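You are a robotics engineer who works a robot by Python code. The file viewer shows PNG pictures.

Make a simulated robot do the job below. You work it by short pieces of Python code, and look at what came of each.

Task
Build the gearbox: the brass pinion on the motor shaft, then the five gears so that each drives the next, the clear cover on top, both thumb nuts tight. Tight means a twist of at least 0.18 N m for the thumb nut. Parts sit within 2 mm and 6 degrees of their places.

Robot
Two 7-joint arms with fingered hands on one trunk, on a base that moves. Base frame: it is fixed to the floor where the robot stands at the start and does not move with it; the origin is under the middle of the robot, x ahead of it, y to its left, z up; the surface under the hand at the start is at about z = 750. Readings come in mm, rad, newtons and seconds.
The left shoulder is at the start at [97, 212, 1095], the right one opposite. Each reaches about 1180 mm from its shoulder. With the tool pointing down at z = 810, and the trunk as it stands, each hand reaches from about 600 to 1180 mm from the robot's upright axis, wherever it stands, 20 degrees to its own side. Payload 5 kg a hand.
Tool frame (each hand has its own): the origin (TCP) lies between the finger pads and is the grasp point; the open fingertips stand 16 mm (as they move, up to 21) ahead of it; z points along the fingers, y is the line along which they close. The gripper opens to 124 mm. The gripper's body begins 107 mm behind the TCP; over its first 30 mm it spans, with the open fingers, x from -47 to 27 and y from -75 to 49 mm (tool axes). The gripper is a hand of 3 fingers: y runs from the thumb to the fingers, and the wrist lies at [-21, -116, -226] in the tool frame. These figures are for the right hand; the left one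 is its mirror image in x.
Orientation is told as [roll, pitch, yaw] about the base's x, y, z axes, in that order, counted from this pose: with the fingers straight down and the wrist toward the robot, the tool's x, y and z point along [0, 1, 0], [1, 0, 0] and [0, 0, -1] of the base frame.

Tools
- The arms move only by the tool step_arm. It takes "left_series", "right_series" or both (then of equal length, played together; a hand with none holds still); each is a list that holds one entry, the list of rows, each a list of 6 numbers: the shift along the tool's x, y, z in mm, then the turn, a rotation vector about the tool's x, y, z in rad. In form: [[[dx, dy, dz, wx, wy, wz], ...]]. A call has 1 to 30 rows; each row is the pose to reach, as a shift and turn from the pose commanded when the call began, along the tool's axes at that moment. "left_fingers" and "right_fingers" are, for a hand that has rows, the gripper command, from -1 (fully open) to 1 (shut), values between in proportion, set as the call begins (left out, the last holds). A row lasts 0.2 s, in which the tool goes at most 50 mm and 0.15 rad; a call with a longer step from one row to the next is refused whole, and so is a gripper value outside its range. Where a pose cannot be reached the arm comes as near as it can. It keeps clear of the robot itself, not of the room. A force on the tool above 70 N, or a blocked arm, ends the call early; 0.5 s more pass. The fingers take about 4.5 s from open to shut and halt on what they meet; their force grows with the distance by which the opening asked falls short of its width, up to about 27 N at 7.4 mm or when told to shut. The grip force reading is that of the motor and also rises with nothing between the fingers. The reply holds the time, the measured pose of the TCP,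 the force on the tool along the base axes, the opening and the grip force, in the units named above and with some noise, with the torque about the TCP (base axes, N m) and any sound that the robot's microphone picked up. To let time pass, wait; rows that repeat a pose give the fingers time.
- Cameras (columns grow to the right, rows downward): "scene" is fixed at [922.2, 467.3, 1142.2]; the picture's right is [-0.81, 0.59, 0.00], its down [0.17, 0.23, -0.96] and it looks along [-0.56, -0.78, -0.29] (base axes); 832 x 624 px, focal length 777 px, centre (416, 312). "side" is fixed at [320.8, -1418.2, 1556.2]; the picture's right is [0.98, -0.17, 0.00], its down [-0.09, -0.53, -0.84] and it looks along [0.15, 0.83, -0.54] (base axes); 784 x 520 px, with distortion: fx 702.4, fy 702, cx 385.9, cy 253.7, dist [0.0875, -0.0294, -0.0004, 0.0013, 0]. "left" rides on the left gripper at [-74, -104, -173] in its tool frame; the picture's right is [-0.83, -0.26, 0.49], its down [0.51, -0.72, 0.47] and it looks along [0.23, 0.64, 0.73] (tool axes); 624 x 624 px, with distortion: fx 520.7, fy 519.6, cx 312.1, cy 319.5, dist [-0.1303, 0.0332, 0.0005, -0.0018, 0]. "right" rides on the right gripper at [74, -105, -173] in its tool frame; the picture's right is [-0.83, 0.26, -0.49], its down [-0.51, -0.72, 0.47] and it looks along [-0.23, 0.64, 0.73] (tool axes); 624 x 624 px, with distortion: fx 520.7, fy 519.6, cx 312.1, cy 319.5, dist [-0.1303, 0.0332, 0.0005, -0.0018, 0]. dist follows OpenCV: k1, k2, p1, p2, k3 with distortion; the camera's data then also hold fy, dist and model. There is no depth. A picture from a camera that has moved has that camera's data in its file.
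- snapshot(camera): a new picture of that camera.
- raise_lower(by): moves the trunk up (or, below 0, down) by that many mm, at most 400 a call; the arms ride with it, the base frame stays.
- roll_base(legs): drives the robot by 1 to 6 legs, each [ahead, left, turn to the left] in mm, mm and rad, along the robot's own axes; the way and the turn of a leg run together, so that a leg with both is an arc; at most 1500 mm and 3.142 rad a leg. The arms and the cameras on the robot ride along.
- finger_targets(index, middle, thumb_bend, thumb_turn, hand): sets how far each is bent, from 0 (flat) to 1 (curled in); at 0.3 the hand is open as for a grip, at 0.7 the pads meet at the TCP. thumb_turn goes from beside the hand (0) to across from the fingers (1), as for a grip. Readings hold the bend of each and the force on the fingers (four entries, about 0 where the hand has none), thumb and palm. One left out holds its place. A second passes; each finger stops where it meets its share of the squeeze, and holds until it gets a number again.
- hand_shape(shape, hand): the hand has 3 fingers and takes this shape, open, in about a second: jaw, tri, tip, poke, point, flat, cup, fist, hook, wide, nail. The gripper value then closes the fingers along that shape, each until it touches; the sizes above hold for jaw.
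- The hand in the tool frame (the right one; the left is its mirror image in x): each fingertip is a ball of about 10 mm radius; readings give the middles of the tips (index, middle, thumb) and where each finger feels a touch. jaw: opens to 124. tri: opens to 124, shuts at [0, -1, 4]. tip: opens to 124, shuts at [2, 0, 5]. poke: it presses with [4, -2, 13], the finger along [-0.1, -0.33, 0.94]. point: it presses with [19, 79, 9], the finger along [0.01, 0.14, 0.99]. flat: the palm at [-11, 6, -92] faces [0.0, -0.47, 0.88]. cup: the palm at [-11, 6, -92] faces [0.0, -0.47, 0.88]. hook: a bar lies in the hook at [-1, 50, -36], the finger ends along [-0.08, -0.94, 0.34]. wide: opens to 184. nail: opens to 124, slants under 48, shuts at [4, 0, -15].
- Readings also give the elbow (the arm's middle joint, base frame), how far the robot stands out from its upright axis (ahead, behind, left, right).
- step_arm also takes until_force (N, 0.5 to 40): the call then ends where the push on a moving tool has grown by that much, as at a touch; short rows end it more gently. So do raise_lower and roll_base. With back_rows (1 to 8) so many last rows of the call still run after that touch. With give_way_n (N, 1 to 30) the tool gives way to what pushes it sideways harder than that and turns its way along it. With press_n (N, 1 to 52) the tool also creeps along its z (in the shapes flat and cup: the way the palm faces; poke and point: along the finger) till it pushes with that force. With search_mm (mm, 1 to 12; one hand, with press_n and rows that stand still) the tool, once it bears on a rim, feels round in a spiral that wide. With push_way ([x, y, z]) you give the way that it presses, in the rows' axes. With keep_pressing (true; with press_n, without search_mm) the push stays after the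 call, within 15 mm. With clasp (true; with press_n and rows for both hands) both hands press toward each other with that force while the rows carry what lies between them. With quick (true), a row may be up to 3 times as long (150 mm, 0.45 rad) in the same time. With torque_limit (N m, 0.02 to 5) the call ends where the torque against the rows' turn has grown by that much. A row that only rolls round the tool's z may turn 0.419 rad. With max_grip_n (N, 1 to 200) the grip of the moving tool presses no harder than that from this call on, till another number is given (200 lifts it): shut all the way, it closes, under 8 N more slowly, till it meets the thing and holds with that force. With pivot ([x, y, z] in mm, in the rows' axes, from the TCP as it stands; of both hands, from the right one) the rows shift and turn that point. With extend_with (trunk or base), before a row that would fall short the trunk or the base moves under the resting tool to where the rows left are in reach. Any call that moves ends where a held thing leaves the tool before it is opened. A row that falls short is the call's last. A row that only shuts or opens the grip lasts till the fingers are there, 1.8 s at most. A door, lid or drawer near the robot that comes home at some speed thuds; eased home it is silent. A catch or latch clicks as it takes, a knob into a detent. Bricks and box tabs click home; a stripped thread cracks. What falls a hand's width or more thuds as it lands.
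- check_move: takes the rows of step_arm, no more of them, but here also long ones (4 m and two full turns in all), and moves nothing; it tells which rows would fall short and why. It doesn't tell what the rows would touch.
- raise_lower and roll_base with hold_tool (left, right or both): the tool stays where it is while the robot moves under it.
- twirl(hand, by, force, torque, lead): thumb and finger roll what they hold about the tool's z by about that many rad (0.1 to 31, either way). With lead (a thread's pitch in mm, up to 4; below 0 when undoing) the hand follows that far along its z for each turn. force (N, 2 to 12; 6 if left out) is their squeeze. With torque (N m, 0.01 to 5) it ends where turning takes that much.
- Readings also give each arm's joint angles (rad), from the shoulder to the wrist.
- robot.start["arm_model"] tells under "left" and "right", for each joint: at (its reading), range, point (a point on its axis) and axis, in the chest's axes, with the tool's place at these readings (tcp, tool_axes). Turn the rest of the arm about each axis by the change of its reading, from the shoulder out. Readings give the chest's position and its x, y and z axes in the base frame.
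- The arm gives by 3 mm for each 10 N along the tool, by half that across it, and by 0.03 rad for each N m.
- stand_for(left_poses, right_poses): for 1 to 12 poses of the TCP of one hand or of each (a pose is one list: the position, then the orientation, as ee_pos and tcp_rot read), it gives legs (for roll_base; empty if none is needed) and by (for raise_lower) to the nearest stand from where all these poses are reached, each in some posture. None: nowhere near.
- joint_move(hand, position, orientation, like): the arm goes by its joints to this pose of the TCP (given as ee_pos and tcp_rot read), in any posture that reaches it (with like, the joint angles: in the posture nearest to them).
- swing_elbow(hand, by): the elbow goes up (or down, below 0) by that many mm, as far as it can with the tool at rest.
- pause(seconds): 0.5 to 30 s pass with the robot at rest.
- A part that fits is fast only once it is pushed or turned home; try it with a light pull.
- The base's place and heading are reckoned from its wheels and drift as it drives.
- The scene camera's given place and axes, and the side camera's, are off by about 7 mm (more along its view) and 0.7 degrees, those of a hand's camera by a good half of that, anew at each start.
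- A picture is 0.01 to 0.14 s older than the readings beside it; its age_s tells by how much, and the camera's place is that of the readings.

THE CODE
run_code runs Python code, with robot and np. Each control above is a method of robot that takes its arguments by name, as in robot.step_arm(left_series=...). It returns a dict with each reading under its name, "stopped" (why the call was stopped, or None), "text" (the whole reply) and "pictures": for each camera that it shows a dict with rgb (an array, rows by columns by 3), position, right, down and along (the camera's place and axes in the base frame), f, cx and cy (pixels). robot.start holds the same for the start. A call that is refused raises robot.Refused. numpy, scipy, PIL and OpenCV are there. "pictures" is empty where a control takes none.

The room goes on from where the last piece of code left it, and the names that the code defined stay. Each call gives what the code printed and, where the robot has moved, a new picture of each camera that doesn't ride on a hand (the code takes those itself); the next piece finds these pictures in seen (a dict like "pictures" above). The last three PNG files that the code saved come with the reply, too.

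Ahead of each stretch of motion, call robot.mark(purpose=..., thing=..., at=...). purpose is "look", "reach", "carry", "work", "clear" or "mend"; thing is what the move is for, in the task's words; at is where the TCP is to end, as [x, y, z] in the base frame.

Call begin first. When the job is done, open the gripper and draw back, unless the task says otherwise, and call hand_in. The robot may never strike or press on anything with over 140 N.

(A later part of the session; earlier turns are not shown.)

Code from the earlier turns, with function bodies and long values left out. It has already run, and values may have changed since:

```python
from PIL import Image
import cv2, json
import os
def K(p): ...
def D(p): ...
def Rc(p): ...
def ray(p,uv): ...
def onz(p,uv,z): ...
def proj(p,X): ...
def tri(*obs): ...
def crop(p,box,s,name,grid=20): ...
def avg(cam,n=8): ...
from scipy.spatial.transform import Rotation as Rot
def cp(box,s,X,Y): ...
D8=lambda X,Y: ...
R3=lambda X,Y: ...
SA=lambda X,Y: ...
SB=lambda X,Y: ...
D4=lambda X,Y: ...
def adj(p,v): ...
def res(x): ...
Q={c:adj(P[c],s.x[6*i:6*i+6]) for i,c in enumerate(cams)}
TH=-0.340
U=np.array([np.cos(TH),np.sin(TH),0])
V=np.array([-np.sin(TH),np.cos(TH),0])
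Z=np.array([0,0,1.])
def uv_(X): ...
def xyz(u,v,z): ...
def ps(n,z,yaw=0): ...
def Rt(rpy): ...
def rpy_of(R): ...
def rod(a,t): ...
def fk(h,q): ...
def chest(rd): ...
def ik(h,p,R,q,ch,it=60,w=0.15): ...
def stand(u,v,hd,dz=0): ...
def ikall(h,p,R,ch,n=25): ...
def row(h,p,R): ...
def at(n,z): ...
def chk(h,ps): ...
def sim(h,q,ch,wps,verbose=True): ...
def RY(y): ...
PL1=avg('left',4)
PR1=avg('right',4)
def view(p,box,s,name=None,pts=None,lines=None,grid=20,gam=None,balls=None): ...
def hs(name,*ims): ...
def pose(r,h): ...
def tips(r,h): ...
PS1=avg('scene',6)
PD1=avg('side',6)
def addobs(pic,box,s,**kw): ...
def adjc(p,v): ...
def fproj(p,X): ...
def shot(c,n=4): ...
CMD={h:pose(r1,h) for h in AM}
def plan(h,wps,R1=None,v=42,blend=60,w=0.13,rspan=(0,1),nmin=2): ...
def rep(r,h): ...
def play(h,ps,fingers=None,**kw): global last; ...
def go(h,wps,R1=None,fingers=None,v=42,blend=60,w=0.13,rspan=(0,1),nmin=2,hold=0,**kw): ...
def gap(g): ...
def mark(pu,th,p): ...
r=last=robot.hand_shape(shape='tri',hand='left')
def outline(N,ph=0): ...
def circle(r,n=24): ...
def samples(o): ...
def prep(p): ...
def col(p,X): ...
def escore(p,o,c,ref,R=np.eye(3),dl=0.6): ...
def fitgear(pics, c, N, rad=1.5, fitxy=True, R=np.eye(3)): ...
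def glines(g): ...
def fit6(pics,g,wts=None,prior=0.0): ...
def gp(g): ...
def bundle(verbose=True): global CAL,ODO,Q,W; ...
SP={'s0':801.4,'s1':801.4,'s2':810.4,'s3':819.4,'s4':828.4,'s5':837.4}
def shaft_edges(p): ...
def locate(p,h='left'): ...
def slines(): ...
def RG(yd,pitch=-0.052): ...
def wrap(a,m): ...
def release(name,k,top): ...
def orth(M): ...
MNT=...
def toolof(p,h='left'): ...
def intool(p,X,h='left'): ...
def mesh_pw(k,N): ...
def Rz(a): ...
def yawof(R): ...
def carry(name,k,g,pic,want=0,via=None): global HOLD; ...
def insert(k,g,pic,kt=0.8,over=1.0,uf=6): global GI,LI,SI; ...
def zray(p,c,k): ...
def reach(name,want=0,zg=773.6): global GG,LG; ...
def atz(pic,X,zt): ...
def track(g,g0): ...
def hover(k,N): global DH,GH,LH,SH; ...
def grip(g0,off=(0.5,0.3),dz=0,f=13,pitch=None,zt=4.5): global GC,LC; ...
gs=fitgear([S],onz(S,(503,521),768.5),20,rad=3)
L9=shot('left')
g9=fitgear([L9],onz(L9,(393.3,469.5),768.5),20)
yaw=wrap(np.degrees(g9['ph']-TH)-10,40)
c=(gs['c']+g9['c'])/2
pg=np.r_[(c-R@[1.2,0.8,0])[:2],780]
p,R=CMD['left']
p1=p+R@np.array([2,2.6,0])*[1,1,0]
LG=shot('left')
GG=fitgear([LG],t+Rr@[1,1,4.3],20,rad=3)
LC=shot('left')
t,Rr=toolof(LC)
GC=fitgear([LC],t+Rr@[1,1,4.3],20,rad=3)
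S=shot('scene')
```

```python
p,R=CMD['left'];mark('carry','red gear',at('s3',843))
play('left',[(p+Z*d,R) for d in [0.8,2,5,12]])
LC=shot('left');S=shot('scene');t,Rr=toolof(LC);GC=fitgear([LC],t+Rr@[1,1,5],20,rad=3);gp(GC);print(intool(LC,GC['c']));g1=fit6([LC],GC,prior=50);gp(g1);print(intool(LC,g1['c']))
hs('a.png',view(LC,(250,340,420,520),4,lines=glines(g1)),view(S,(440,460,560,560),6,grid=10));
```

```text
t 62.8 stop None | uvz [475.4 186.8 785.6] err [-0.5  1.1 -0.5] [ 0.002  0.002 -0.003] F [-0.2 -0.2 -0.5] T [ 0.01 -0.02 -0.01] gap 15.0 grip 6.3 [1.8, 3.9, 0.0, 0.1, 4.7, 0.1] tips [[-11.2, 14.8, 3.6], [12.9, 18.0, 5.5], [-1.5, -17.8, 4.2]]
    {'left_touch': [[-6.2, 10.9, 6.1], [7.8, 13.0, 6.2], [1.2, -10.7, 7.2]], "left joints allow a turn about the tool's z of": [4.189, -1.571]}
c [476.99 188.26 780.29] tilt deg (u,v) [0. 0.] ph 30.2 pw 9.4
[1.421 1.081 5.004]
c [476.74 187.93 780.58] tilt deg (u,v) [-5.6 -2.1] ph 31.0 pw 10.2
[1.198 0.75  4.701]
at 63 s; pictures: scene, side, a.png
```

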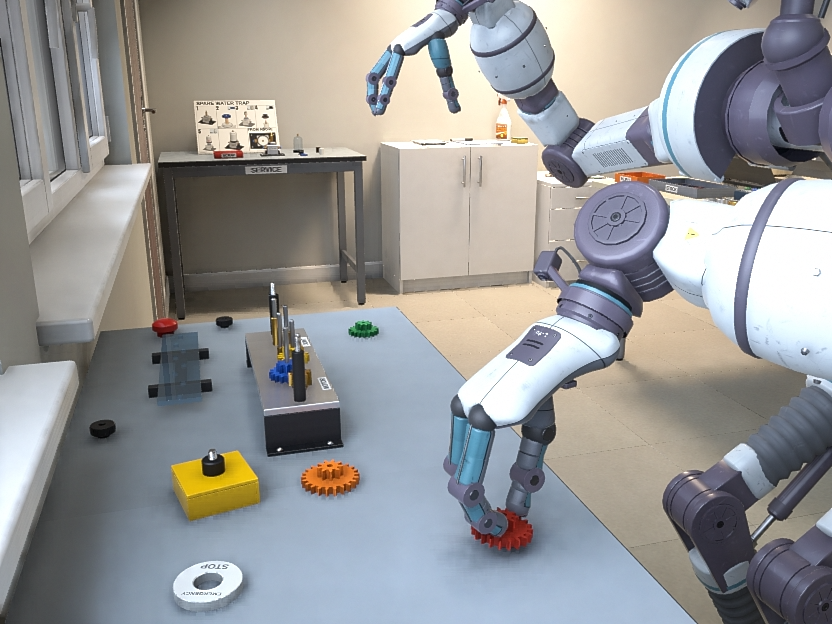

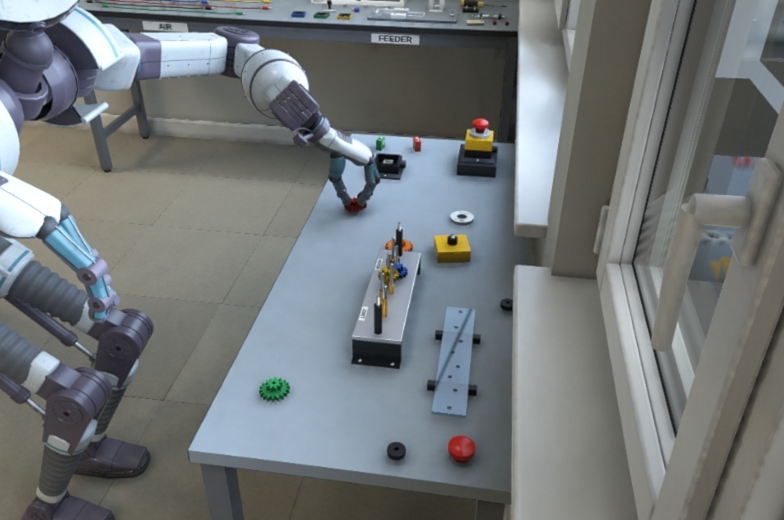

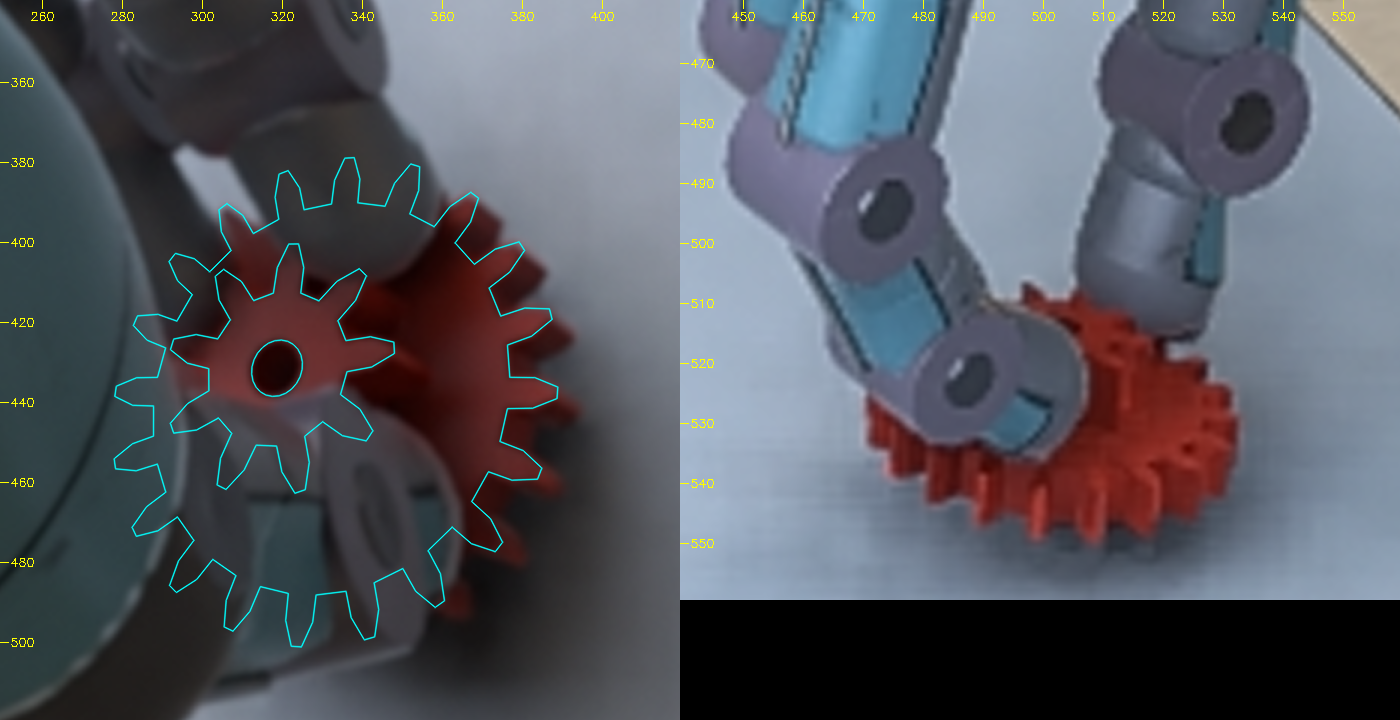

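```python
g1a=g1;LCa=LC
r=last=robot.pause(seconds=1.0);rep(r,'left')
LC=shot('left');S=shot('scene');t,Rr=toolof(LC);GC=fitgear([LC],t+Rr@[1,1,5],20,rad=3);gp(GC);print(intool(LC,GC['c']));g1=fit6([LC],GC,prior=50);gp(g1);print(intool(LC,g1['c']))
df=dict(LC,rgb=np.clip(128+4*(LC['rgb'].astype(int)-LCa['rgb']),0,255).astype(np.uint8))
hs('a.png',view(LC,(250,340,420,520),4,lines=glines(g1)),view(df,(250,340,420,520),4));
```

```text
t 63.8 stop None | uvz [475.4 186.8 785.8] err [-0.5  1.1 -0.3] [ 0.002  0.002 -0.003] F [0.3 0.9 0.2] T [-0.03 -0.04 -0.01] gap 14.5 grip 6.4 [1.8, 3.9, 0.0, 0.0, 4.6, 0.0] tips [[-11.2, 14.8, 3.6], [13.0, 18.6, 4.9], [-1.5, -17.8, 4.2]]
    {'left_mean force': [0.19, 0.03, -0.23], 'left_touch': [[-7.2, 10.8, 6.3], [9.6, 13.2, 6.3], [0.9, -10.8, 6.9]], 'right_mean force': [-0.08, 0.02, -0.04]}
c [477.18 188.07 780.55] tilt deg (u,v) [0. 0.] ph 31.1 pw 9.7
[1.262 1.101 5.004]
c [477.13 188.03 780.47] tilt deg (u,v) [-5.8 -1.7] ph 31.5 pw 10.0
[1.237 1.04  5.087]
at 64 s; pictures: scene, side, a.png
```

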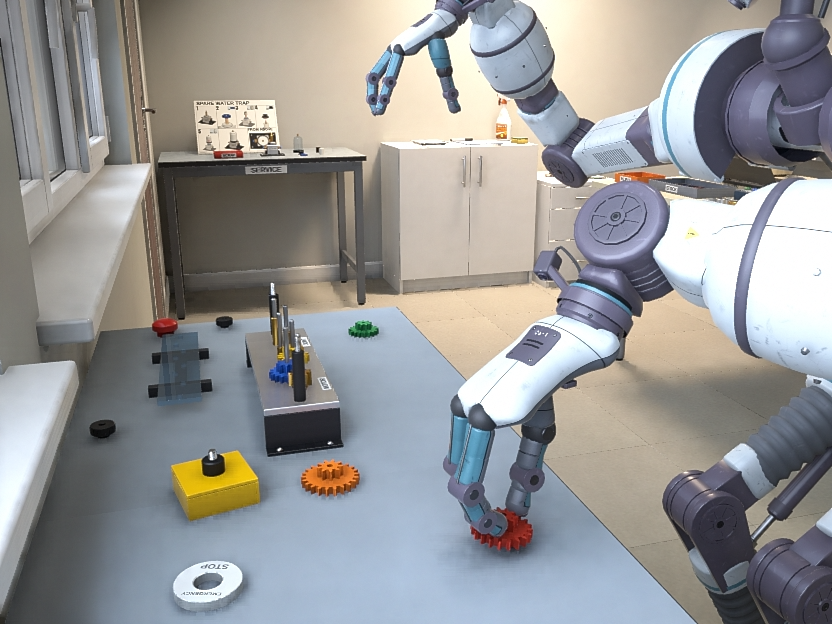

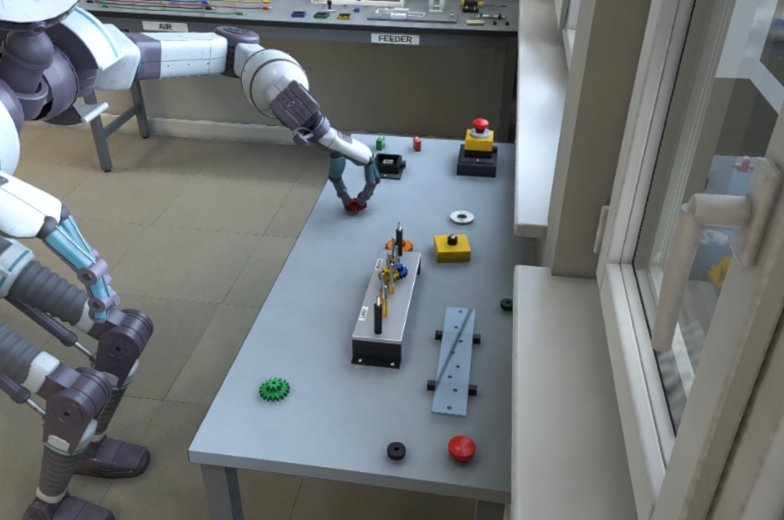

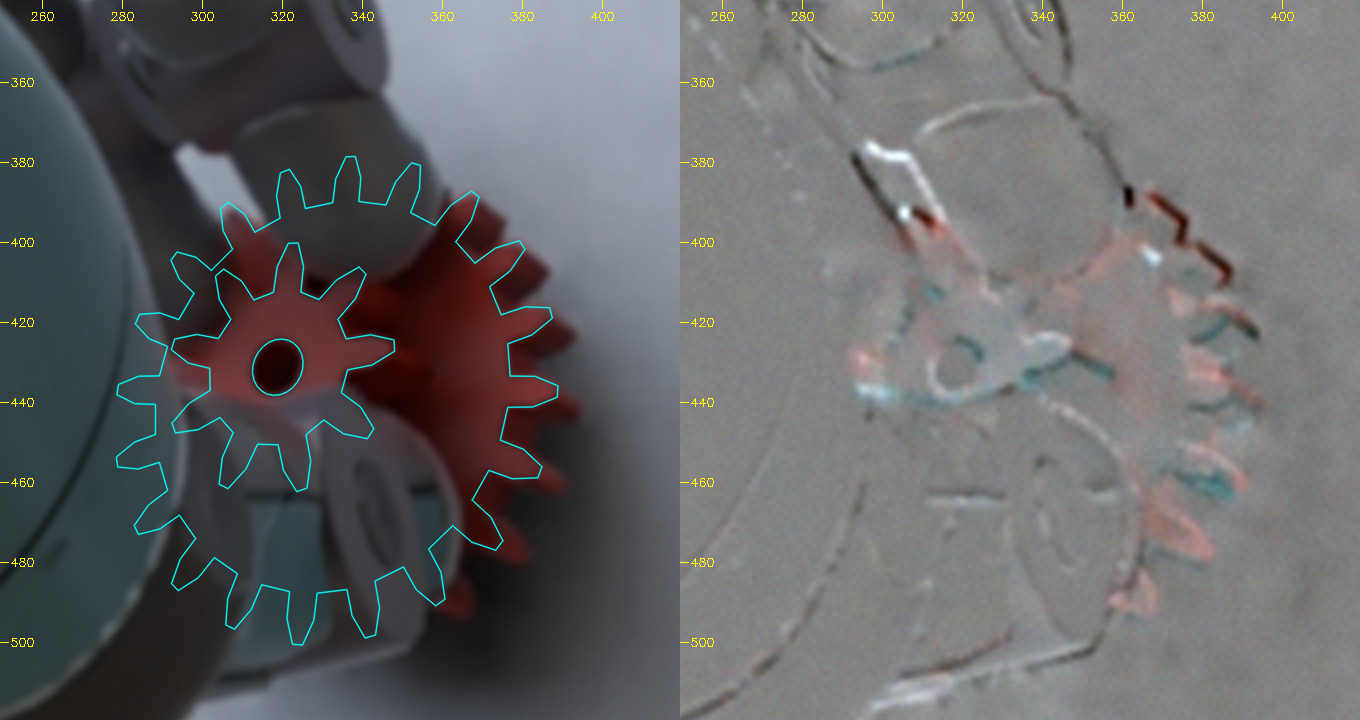

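```python
def carry(name,k,g,pic,want=0,kt=0.9,v=38):
    global HOLD,GT
    p,R=CMD['left'];N=g['N'];d=intool(pic,g['c']);M=Rot.from_rotvec(kt*np.cross(g['R'][:,2],Z)).as_matrix()
    da=mesh_pw(k,N)-g['pw'];da=wrap(da+yawof(R)-np.radians(want),2*np.pi/N)-yawof(R)+np.radians(want)
    R1=Rz(da)@M@R;t=at(k,890)-R1@d;print('yaw',np.degrees(yawof(R1)));HOLD=d
    mark('carry',name,t-Z*(871-SP[k]))
    r=go('left',[np.r_[p[:2],922],np.r_[t[:2],922],t],R1,blend=65,rspan=(0.15,0.8),hold=1,v=v);return not r['stopped']
GC=g1
if carry('red gear','s3',g1,LC,want=3): hover('s3',20)
```

```text
yaw 0.6909823568153115
t 67.4 stop stopped in row 17 (left hand): the held thing left the tool; the commanded pose is now the measured one | uvz [ 619.2 -196.7  899.6] err [0. 0. 0.] [0. 0. 0.] F [-0.3  0.6 -0.4] T [ 0.02 -0.02 -0.02] gap 4.6 grip 0.1 [0.1, 0.0, 0.0, 0.1, 0.0, 0.0] tips [[-12.6, 10.3, 5.1], [12.0, 11.1, 5.0], [-0.2, -12.7, 2.9]]
    {"left joints allow a turn about the tool's z of": [2.793, -2.269], 'stopped in row 17 (left hand)': 'the held thing left the tool; the commanded pose is now the measured one'}
at 68 s; pictures: scene, side
```

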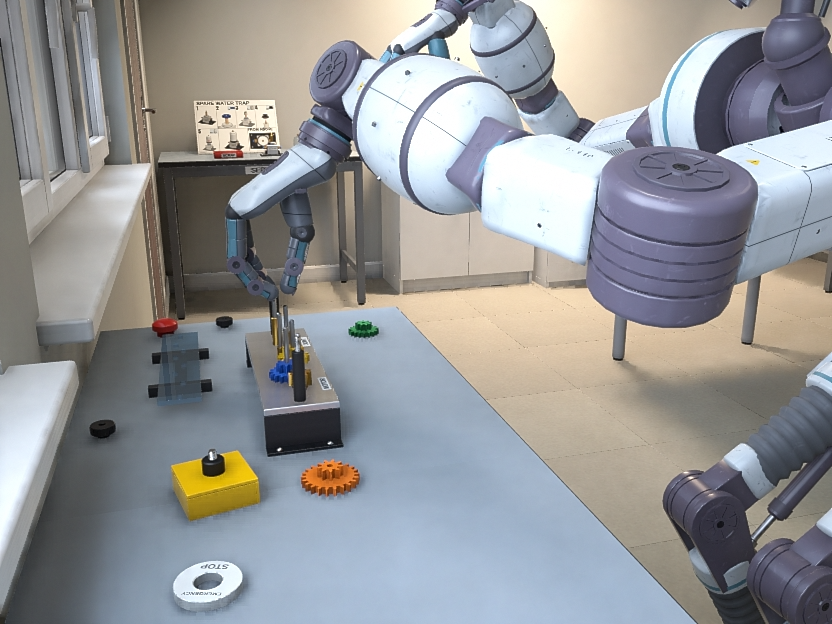

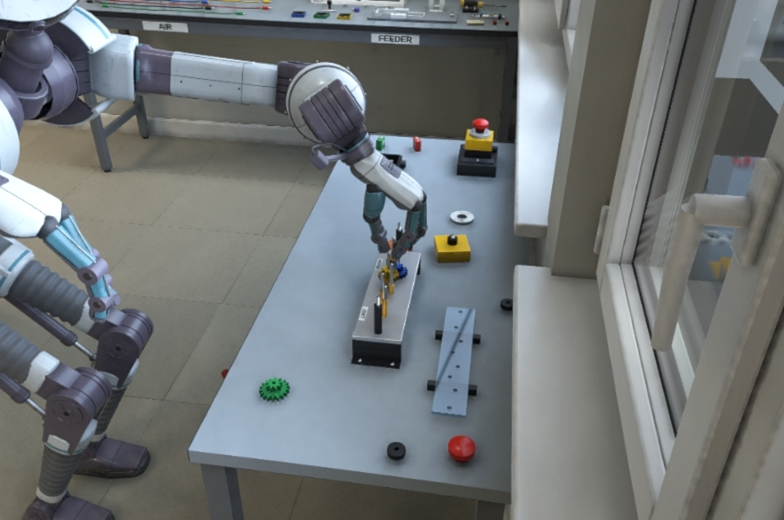

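```python
print(last['text'][:400])
D_=shot('side');S=shot('scene');L=shot('left');Rr_=shot('right')
hs('a.png',view(D_,(0,0,784,520),1.6,grid=50));hs('b.png',L['rgb'],Rr_['rgb']);
print(robot.snapshot(camera='side')['taken'])
```

```text
time_s: 67.4
left_ee_pos: [518.2, -391.9, 899.6]
left_tcp_rot: [0.007, 0.069, -0.332]
left_wrist_force: [-0.1, 0.7, -0.4]
left_torque: [0.01, -0.03, -0.02]
left_finger_gap: 4.6
left_gripper_force: 0.1
left_shape: tri
left_bend: [0.69, 0.69, 0.68, 1.0]
left_finger forces: [0.1, 0.0, 0.0, 0.1, 0.0, 0.0]
left_fingertips: [[-12.6, 10.3, 5.1], [12.0, 11.1, 5.0], [-0.2, -12.7, 2.9]]
left_joint angles: [
at 72 s; pictures: a.png, b.png
```

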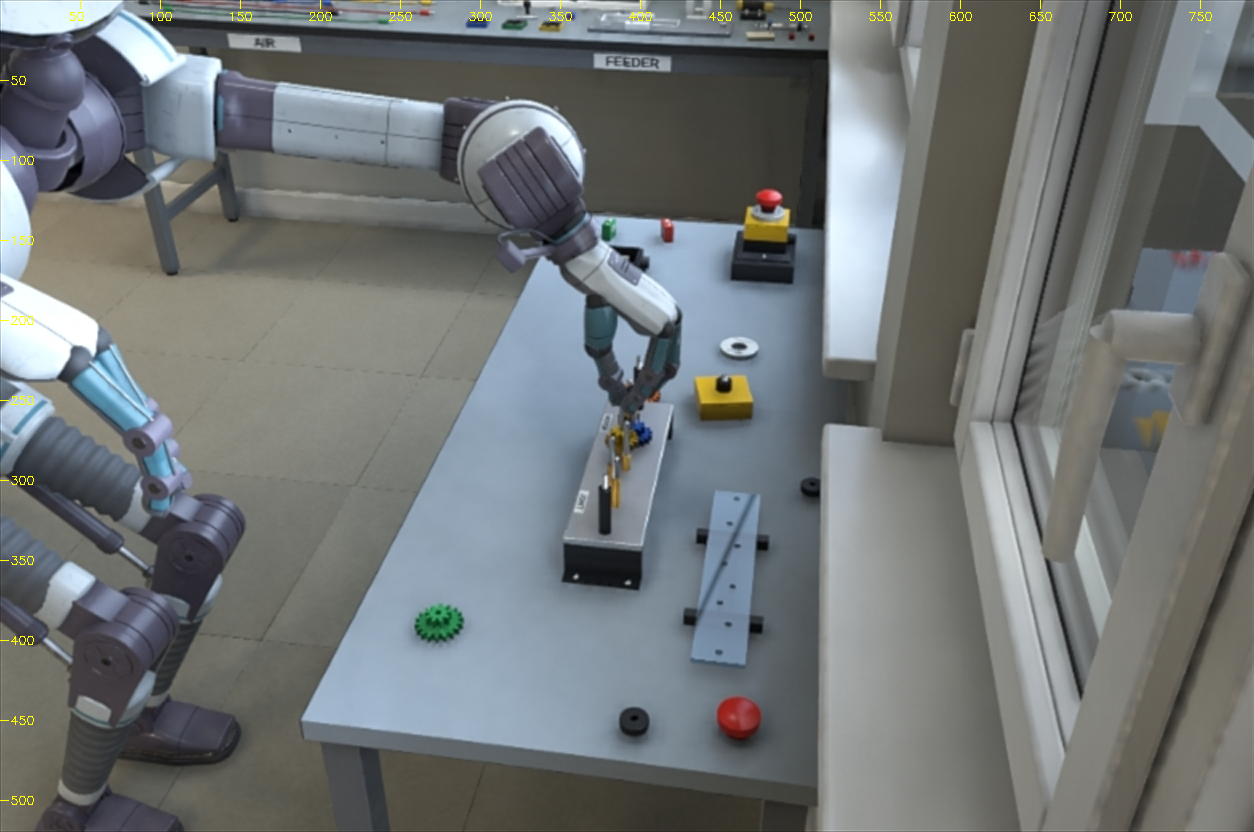

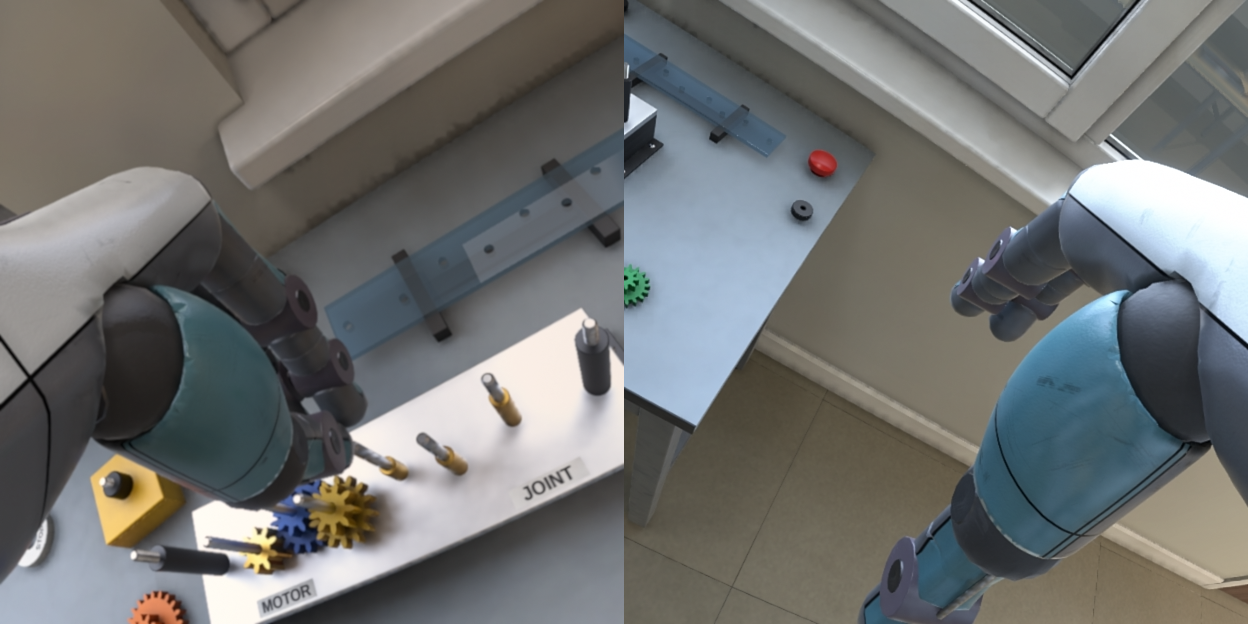

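```python
def campose(h,p,R):
    Rq=MNT[h][1]@R.T;return dict(PR1 if h=='right' else PL1,position=p+R@MNT[h][0],right=Rq[0],down=Rq[1],along=Rq[2])
print('seen falling along',[uv_(onz(Q['side'],(224,373),z)).round() for z in (740,700,600)])
CMD['right']=pose(last,'right');pr=CMD['right'][0];print(uv_(pr))
F=[xyz(u,v,10) for u,v in[(200,-350),(0,-350),(450,-350),(200,-700),(200,0),(0,0),(0,-700)]]
for rpy in [(0,-0.6,0),(0,-0.6,0.4),(0,-0.45,0.8),(0,-0.5,1.2),(0,-0.7,0.3)]:
    R=Rt([rpy[0],rpy[1],TH+rpy[2]]);c=campose('right',pr,R);print(rpy,uv_(c['position']).round(),fproj(c,F).round().tolist())
    q,e,m,el=ik('right',pr,R,last['right_joint angles'],chest(last));print('   ',q.round(2),round(e),round(m,2))
```

```text
seen falling along [array([ 364., -386.,  740.]), array([ 343., -345.,  700.]), array([ 293., -241.,  600.])]
[ 303.015 -664.699 1096.   ]
(0, -0.6, 0) [ 119. -591. 1180.] [[-8677.0, 8563.0], [-1415582.0, 1429549.0], [-578.0, 1036.0], [-1408.0, 3248.0], [-91372.0, 48874.0], [-1213252213.0, 719921639.0], [-55158.0, 103793.0]]
    [ 0.21  0.96  1.25  2.34  1.33 -1.26  0.19] 0 0.17
(0, -0.6, 0.4) [ 105. -669. 1180.] [[-1639.0, 1952.0], [-43482.0, 35896.0], [-255.0, 815.0], [-1868.0, 3740.0], [-1857.0, 1308.0], [-29003.0, 13606.0], [-107005.0, 158817.0]]
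    [ 0.3   0.98  1.19  2.13  1.76 -1.3  -0.24] 0 0.39
(0, -0.45, 0.8) [ 132. -735. 1206.] [[-246.0, 736.0], [-725.0, 984.0], [-50.0, 657.0], [-360.0, 1216.0], [-241.0, 529.0], [-475.0, 579.0], [-2849.0, 3830.0]]
    [ 0.34  1.16  1.07  1.9   2.07 -1.5  -0.55] 0 0.5
(0, -0.5, 1.2) [ 171. -801. 1198.] [[-157.0, 716.0], [-366.0, 751.0], [6.0, 706.0], [-520.0, 1377.0], [-96.0, 532.0], [-210.0, 519.0], [-2515.0, 3022.0]]
    [ 0.54  1.23  0.8   1.69  2.35 -1.69 -0.85] 0 0.32
(0, -0.7, 0.3) [  98. -651. 1161.] [[-11503.0, 10905.0], [-4893484.0, 4350778.0], [-557.0, 1105.0], [-10181.0, 18041.0], [-16349.0, 8682.0], [-3248539.0, 1641998.0], [-12145991.0, 19969733.0]]
    [ 0.34  0.9   1.19  2.2   1.65 -1.24 -0.19] 0 0.31
at 72 s; pictures: none, as the robot has not moved
```

```python
for pos,rpy in [((230,-600,780),(0,0.6,0)),((230,-560,780),(0,0.6,0.5)),((230,-500,780),(0,0.6,0.3)),((230,-500,780),(0.2,0.6,0.3)),((230,-560,780),(0,0.45,0.9)),((230,-560,780),(0,0.4,1.3))]:
    R=Rt([rpy[0],rpy[1],TH+rpy[2]]);p=xyz(*pos);c=campose('right',p,R);print(pos,rpy,uv_(c['position']).round(),fproj(c,F).round().tolist())
    sim('right',last['right_joint angles'],chest(last),[('  ',p,R)])
```

```text
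(230, -600, 780) (0, 0.6, 0) [ 241. -526.  982.] [[75.0, 280.0], [16.0, 378.0], [150.0, 162.0], [245.0, 376.0], [-104.0, 175.0], [-169.0, 275.0], [191.0, 470.0]]
   [-0.32  1.36  0.87  2.22  1.4  -1.53  0.48] 0.0 0.22 [-146. -794. 1036.]
(230, -560, 780) (0, 0.6, 0.5) [ 205. -490.  982.] [[132.0, 245.0], [31.0, 302.0], [251.0, 180.0], [232.0, 408.0], [32.0, 75.0], [-73.0, 127.0], [138.0, 467.0]]
   [-0.27  1.46  0.76  2.29  1.43 -1.47  0.14] 0.0 0.22 [-107. -798. 1060.]
(230, -500, 780) (0, 0.6, 0.3) [ 219. -426.  982.] [[137.0, 286.0], [52.0, 362.0], [240.0, 198.0], [267.0, 423.0], [2.0, 138.0], [-90.0, 212.0], [189.0, 498.0]]
   [-0.25  1.57  0.69  2.36  1.42 -1.4   0.5 ] 0.0 0.15 [ -65. -798. 1092.]
(230, -500, 780) (0.2, 0.6, 0.3) [ 236. -459.  991.] [[196.0, 326.0], [124.0, 408.0], [284.0, 228.0], [337.0, 447.0], [57.0, 205.0], [-15.0, 285.0], [269.0, 528.0]]
   [-0.24  1.5   0.7   2.28  1.56 -1.37  0.47] 0.0 0.22 [ -92. -799. 1069.]
(230, -560, 780) (0, 0.45, 0.9) [ 160. -529.  981.] [[141.0, 280.0], [24.0, 293.0], [272.0, 265.0], [170.0, 471.0], [119.0, 102.0], [6.0, 105.0], [53.0, 495.0]]
   [-0.25  1.36  0.79  2.32  1.47 -1.41 -0.32] 0.0 0.19 [-145. -793. 1028.]
(230, -560, 780) (0, 0.4, 1.3) [ 151. -568.  980.] [[176.0, 295.0], [67.0, 265.0], [300.0, 329.0], [127.0, 485.0], [222.0, 135.0], [124.0, 100.0], [8.0, 462.0]]
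   [-0.25  1.35  0.79  2.31  1.57 -1.41 -0.74] 0.0 0.21 [-145. -793. 1028.]
at 72 s; pictures: none, as the robot has not moved
```

```python
p=xyz(225,-560,790);R=Rt([0,0.4,TH+1.25])
mark('mend','red gear',p)
go('right',[p],R)
R2=shot('right');view(R2,(0,0,624,624),1.6,'a.png',grid=50);
```

```text
t 74.9 stop None | uvz [ 224.3 -558.8  788.7] err [-0.7  1.2 -1.3] [0.001 0.003 0.001] F [-0.3 -0.1 -0.3] T [ 0.02 -0.   -0.03] gap 123.7 grip 0.1 [0.0, 0.1, 0.0, 0.1, 0.1, 0.0] tips [[8.3, 71.2, 3.8], [-15.2, 71.7, 4.5], [0.0, -72.1, 2.1]]
    {"right joints allow a turn about the tool's z of": [0.698, -0.524]}
at 75 s; pictures: scene, side, a.png
```

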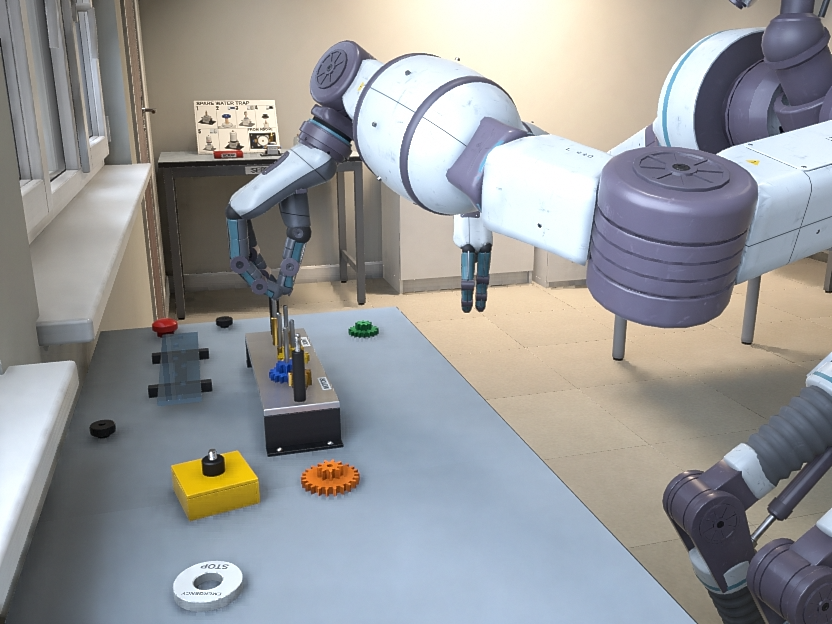

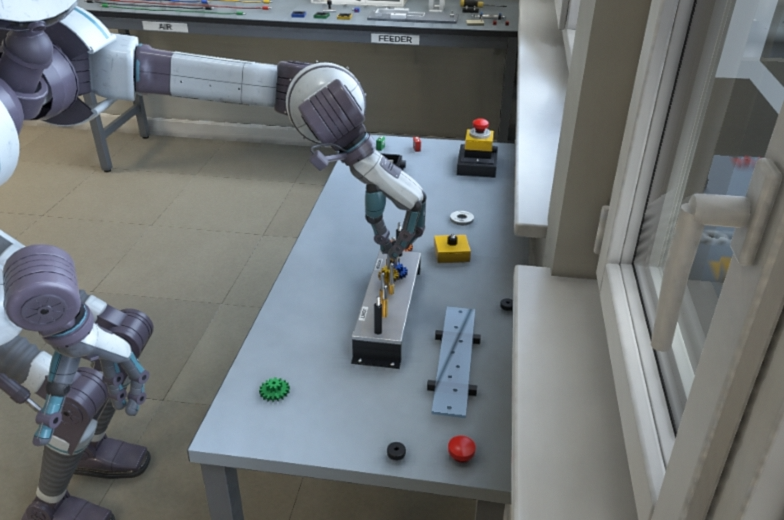

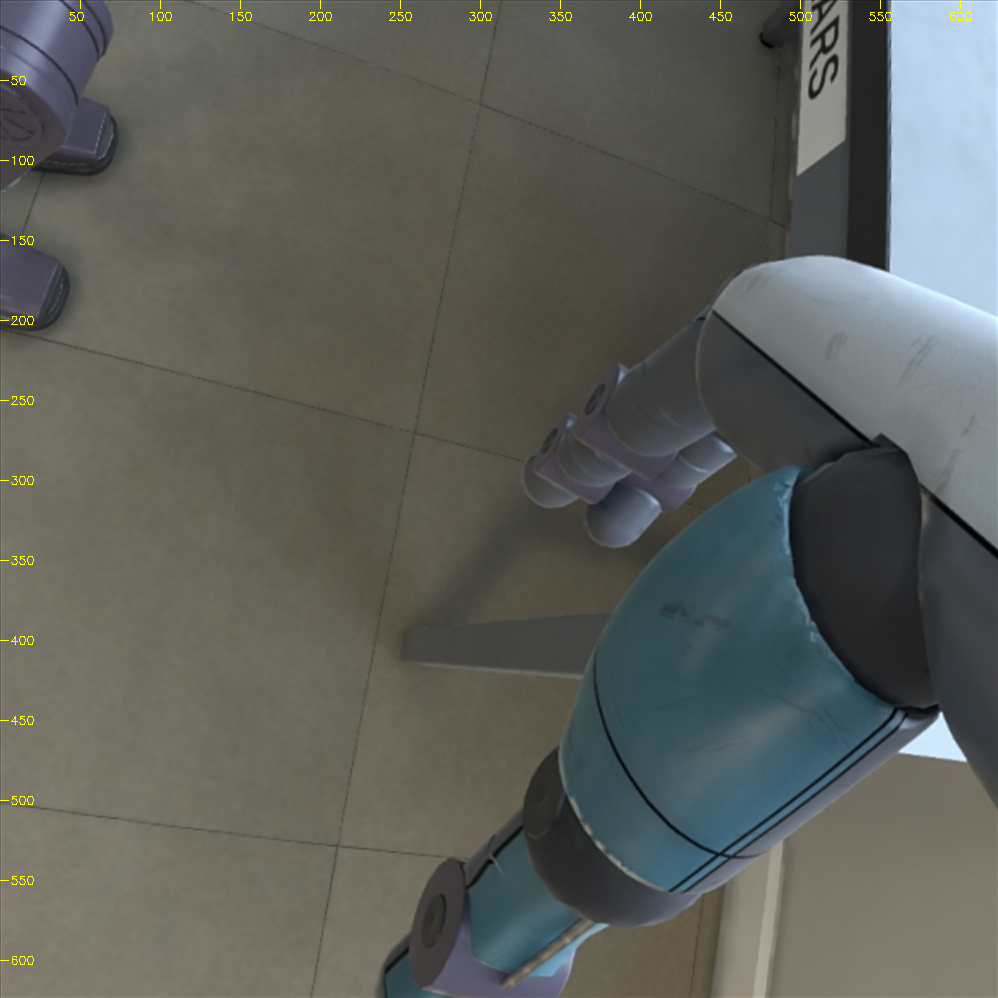

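```python
print(sorted(os.listdir('pics'))[-12:])
D_=shot('side',6);S=shot('scene',6)
def reds(p):
    im=p['rgb'].astype(int);m=((im[...,0]-im[...,1]>28)&(im[...,0]>1.55*im[...,1])&(im[...,0]>1.5*im[...,2])).astype(np.uint8)
    n,l,st,ce=cv2.connectedComponentsWithStats(m);return [(ce[i].round().tolist(),int(st[i,4])) for i in range(1,n) if st[i,4]>1]
for n,p in[('side',D_),('side before',PD1),('scene',S),('scene before',PS1),('R2',R2),('R before',Rr_)]: print(n,[r for r in reds(p) if r[0][1]>40])
for uv in[(0,0),(0,623),(310,0),(490,0),(330,300),(250,400),(240,620),(70,95),(40,180),(490,160),(430,600)]: print(uv,uv_(onz(R2,uv,0)).round())
hs('a.png',view(D_,(0,130,330,520),2.4,gam=0.7,grid=50),view(S,(400,280,832,624),2,grid=50));
```

```text
['369_right.json', '369_right.png', '370_right.json', '370_right.png', '371_right.json', '371_right.png', '372_right.json', '372_right.png', '373_scene.json', '373_scene.png', '373_side.json', '373_side.png']
side [([480.0, 124.0], 167), ([417.0, 144.0], 54), ([747.0, 160.0], 3), ([409.0, 248.0], 8), ([461.0, 448.0], 583)]
side before [([480.0, 124.0], 167), ([417.0, 144.0], 56), ([747.0, 160.0], 2), ([355.0, 208.0], 196), ([406.0, 246.0], 76), ([388.0, 246.0], 24), ([461.0, 448.0], 583)]
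scene [([228.0, 153.0], 135), ([164.0, 325.0], 334), ([330.0, 478.0], 1444)]
scene before [([499.0, 102.0], 4), ([504.0, 102.0], 15), ([500.0, 129.0], 19), ([498.0, 136.0], 6), ([504.0, 136.0], 7), ([228.0, 153.0], 137), ([164.0, 325.0], 335), ([330.0, 478.0], 1435), ([479.0, 477.0], 3), ([482.0, 476.0], 4), ([490.0, 479.0], 5), ([501.0, 537.0], 1884)]
R2 []
R before [([198.0, 163.0], 598)]
(0, 0) [-265.  148.    0.]
(0, 623) [  21. -966.    0.]
(310, 0) [348. 423.   0.]
(490, 0) [863. 698.   0.]
(330, 300) [ 510. -293.    0.]
(250, 400) [ 379. -525.    0.]
(240, 620) [ 431. -934.    0.]
(70, 95) [-83. -13.  -0.]
(40, 180) [ -87. -199.    0.]
(490, 160) [889. 175.   0.]
(430, 600) [ 841. -886.    0.]
at 75 s; pictures: a.png
```

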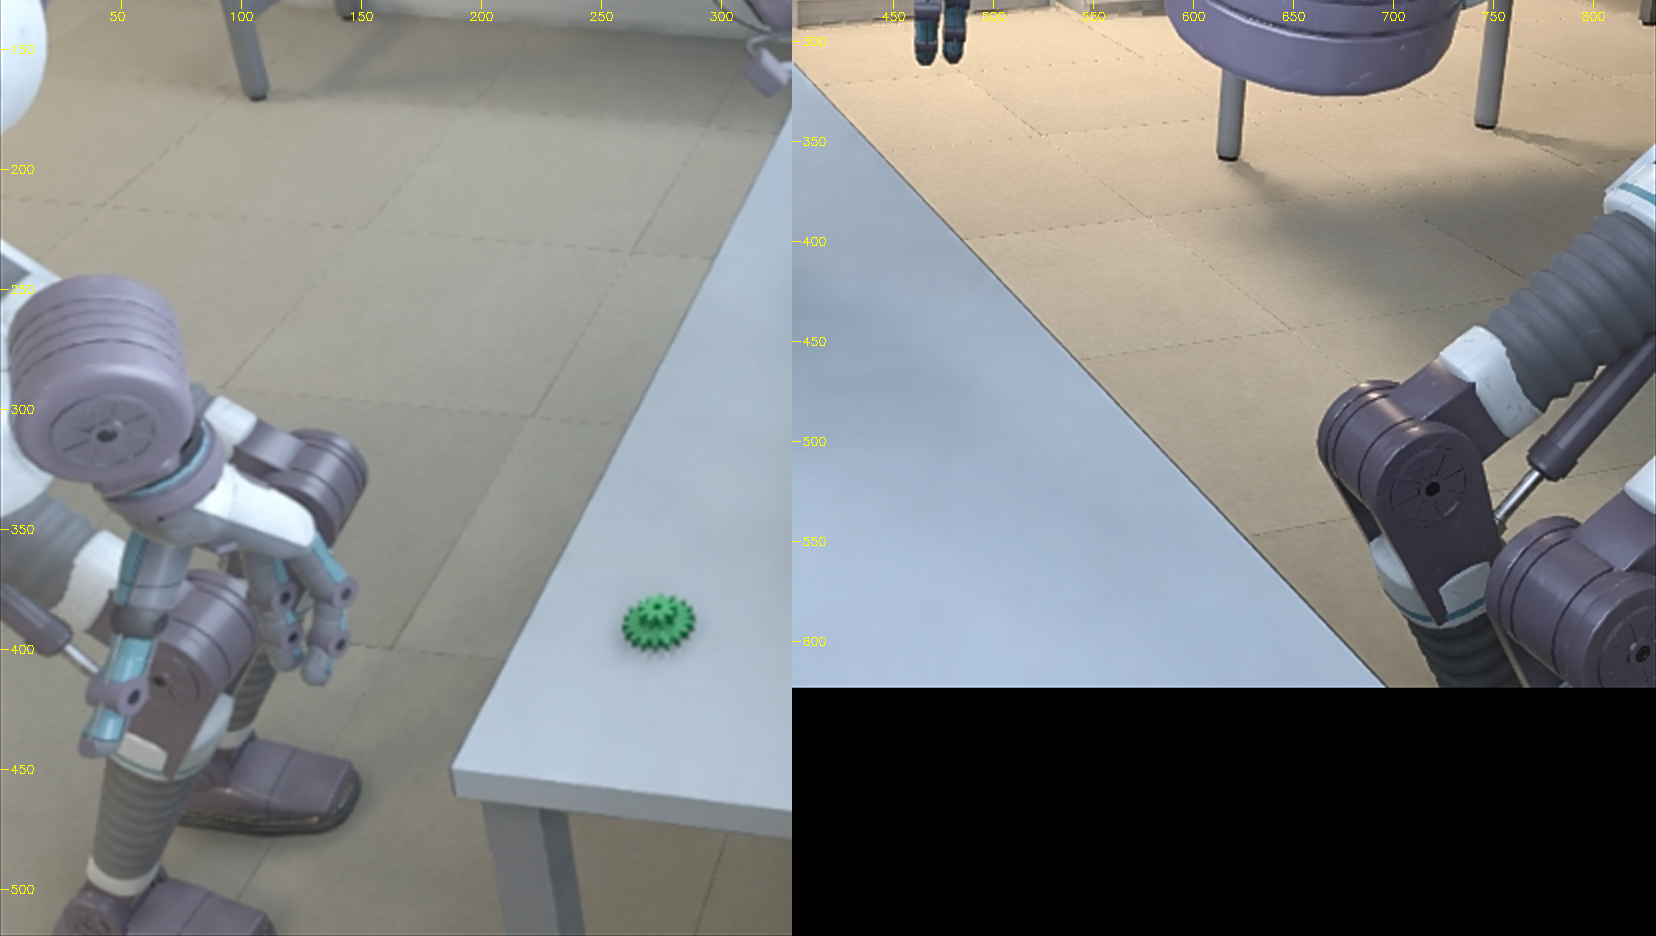

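```python
fs=sorted([f for f in os.listdir('pics') if f.endswith('.png')],key=lambda f:int(f.split('_')[0]))
sel=[f for f in fs if 345<=int(f.split('_')[0])<=368]
ims=[]
for f in sel:
    im=np.array(Image.open('pics/'+f).convert('RGB'));rr=[r for r in reds({'rgb':im}) if r[0][1]>170]
    print(f,rr)
    if 'side' in f and any(r[0][0]<340 for r in rr): ims.append(view({'rgb':im},(130,280,330,480),4))
if ims: hs('a.png',*ims)
print([k for k in r if 'sound' in k])
```

```text
345_scene.png [([639.0, 176.0], 292), ([164.0, 325.0], 336), ([330.0, 478.0], 1438), ([508.0, 533.0], 1155)]
346_scene.png [([639.0, 176.0], 296), ([164.0, 325.0], 333), ([330.0, 478.0], 1433), ([508.0, 533.0], 1157)]
347_scene.png [([638.0, 176.0], 293), ([164.0, 325.0], 334), ([330.0, 478.0], 1432), ([508.0, 533.0], 1151)]
348_scene.png [([639.0, 176.0], 288), ([164.0, 325.0], 334), ([330.0, 478.0], 1431), ([508.0, 533.0], 1154)]
348_side.png [([354.0, 205.0], 100), ([406.0, 246.0], 74), ([388.0, 246.0], 24), ([461.0, 448.0], 585)]
350_side.png [([224.0, 373.0], 27), ([461.0, 448.0], 582)]
350_scene.png [([164.0, 325.0], 335), ([330.0, 478.0], 1435)]
351_side.png [([409.0, 248.0], 8), ([461.0, 448.0], 584)]
352_side.png [([409.0, 248.0], 9), ([461.0, 448.0], 584)]
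353_side.png [([409.0, 248.0], 9), ([461.0, 448.0], 585)]
354_side.png [([409.0, 248.0], 8), ([461.0, 448.0], 583)]
355_scene.png [([164.0, 325.0], 335), ([330.0, 478.0], 1440)]
356_scene.png [([164.0, 325.0], 335), ([330.0, 478.0], 1442)]
357_scene.png [([164.0, 325.0], 334), ([330.0, 478.0], 1440)]
358_scene.png [([164.0, 325.0], 335), ([330.0, 478.0], 1444)]
359_left.png [([158.0, 610.0], 1225)]
360_left.png [([158.0, 610.0], 1231)]
361_left.png [([158.0, 610.0], 1220)]
362_left.png [([158.0, 610.0], 1219)]
363_right.png []
364_right.png []
365_right.png []
366_right.png []
367_side.png [([409.0, 248.0], 12), ([461.0, 448.0], 585)]
[]
at 75 s; pictures: a.png
```

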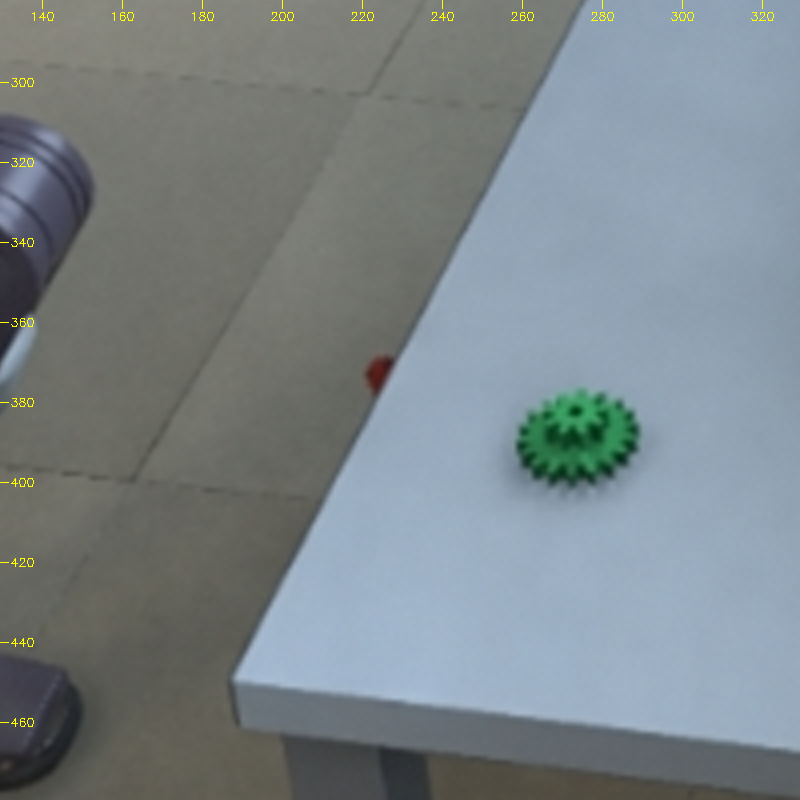

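```python
p=xyz(225,-540,760);R=Rt([0,0.02,TH+1.25])
mark('mend','red gear',p)
go('right',[p],R)
R3_=shot('right');print(reds(R3_));view(R3_,(0,0,624,624),1.6,'a.png',grid=50);
```

```text
t 76.2 stop None | uvz [ 224.1 -539.9  759.5] err [-0.9  0.1 -0.5] [-0.004 -0.002  0.002] F [-0.9  0.3  0. ] T [-0.03  0.03  0.01] gap 123.7 grip 0.1 [0.0, 0.0, 0.0, 0.0, 0.0, 0.0] tips [[8.3, 71.2, 3.8], [-15.2, 71.7, 4.5], [0.0, -72.1, 2.1]]
    {"right joints allow a turn about the tool's z of": [1.047, -2.793]}
[([562.0, 58.0], 134), ([557.0, 64.0], 93), ([570.0, 75.0], 3)]
at 76 s; pictures: scene, side, a.png
```

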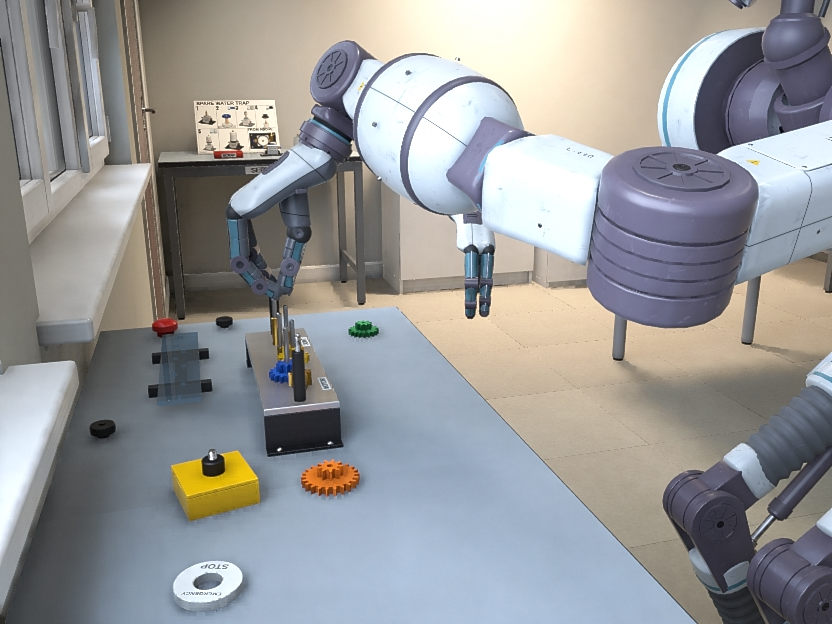

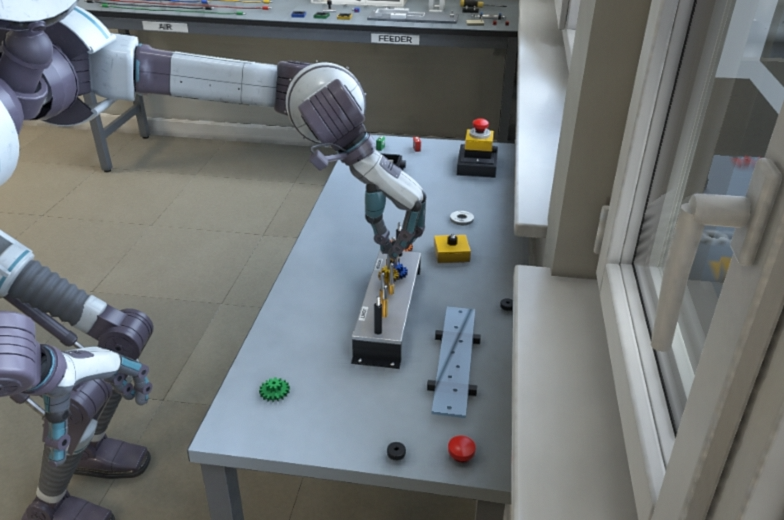

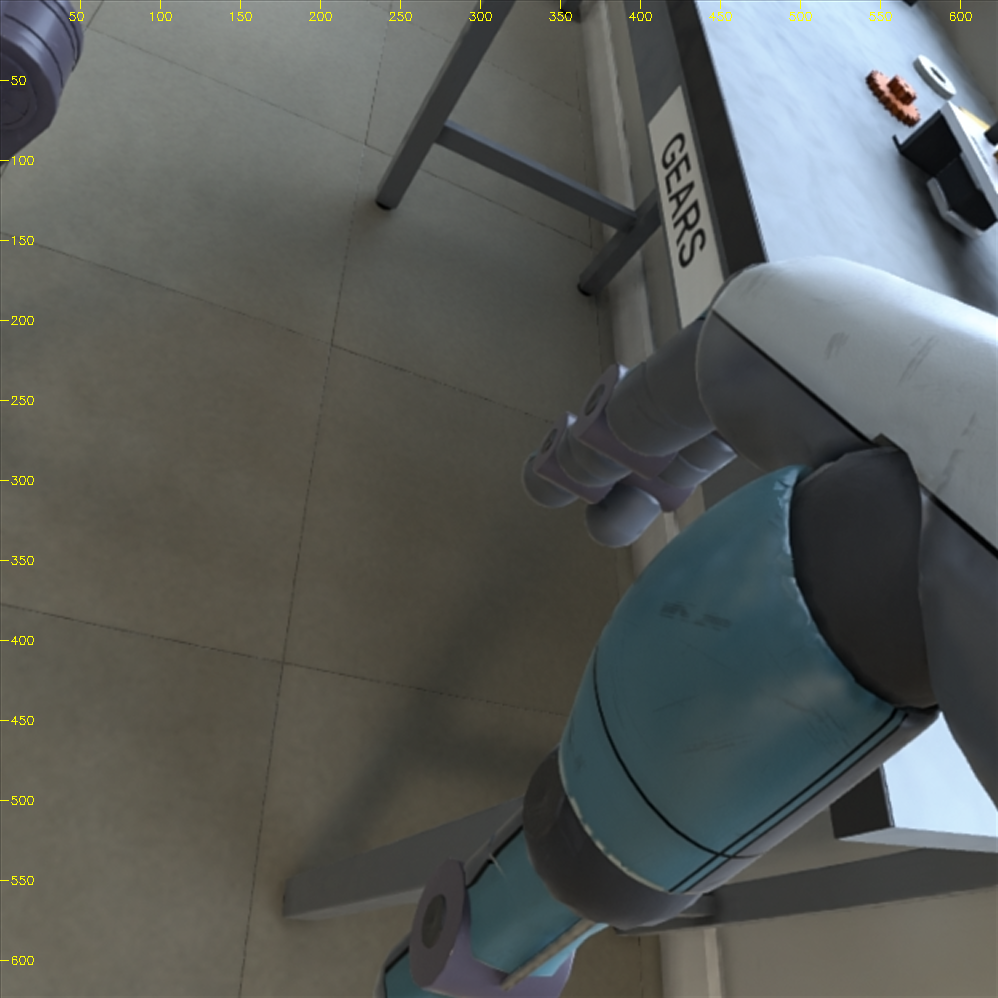

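```python
def floormap(p,ur=(-3000,900),vr=(-2500,3000),st=10):
    us=np.arange(ur[1],ur[0],-st);vs=np.arange(vr[1],vr[0],-st);uu,vv=np.meshgrid(us,vs,indexing='ij')
    X=uu.reshape(-1,1)*U+vv.reshape(-1,1)*V;c=(X-p['position'])@Rc(p).T;ok=(c[:,2]>0)&(np.hypot(c[:,0],c[:,1])<1.05*c[:,2])
    uv=fproj(p,X);uv[~ok]=-10;m=cv2.remap(p['rgb'],uv[:,0].reshape(uu.shape).astype(np.float32),uv[:,1].reshape(uu.shape).astype(np.float32),cv2.INTER_LINEAR)
    for u in range(-3000,901,1000): y=int((ur[1]-u)/st);cv2.line(m,(0,y),(m.shape[1],y),(0,120,255),1);cv2.putText(m,'u%d'%u,(2,y-2),0,0.4,(255,255,0))
    for v in range(-2000,3000,1000): x=int((vr[1]-v)/st);cv2.line(m,(x,0),(x,m.shape[0]),(0,120,255),1);cv2.putText(m,'v%d'%v,(x+2,12),0,0.4,(255,255,0))
    return m
Dold=dict(D_,rgb=np.array(Image.open('pics/354_side.png').convert('RGB')))
S=shot('scene')
Image.fromarray(np.vstack([np.hstack([floormap(Dold),floormap(S)]),np.hstack([floormap(R3_),np.maximum(floormap(R2),floormap(Rr_)//2)])])).save('a.png')
```

```text
at 76 s; pictures: a.png
```

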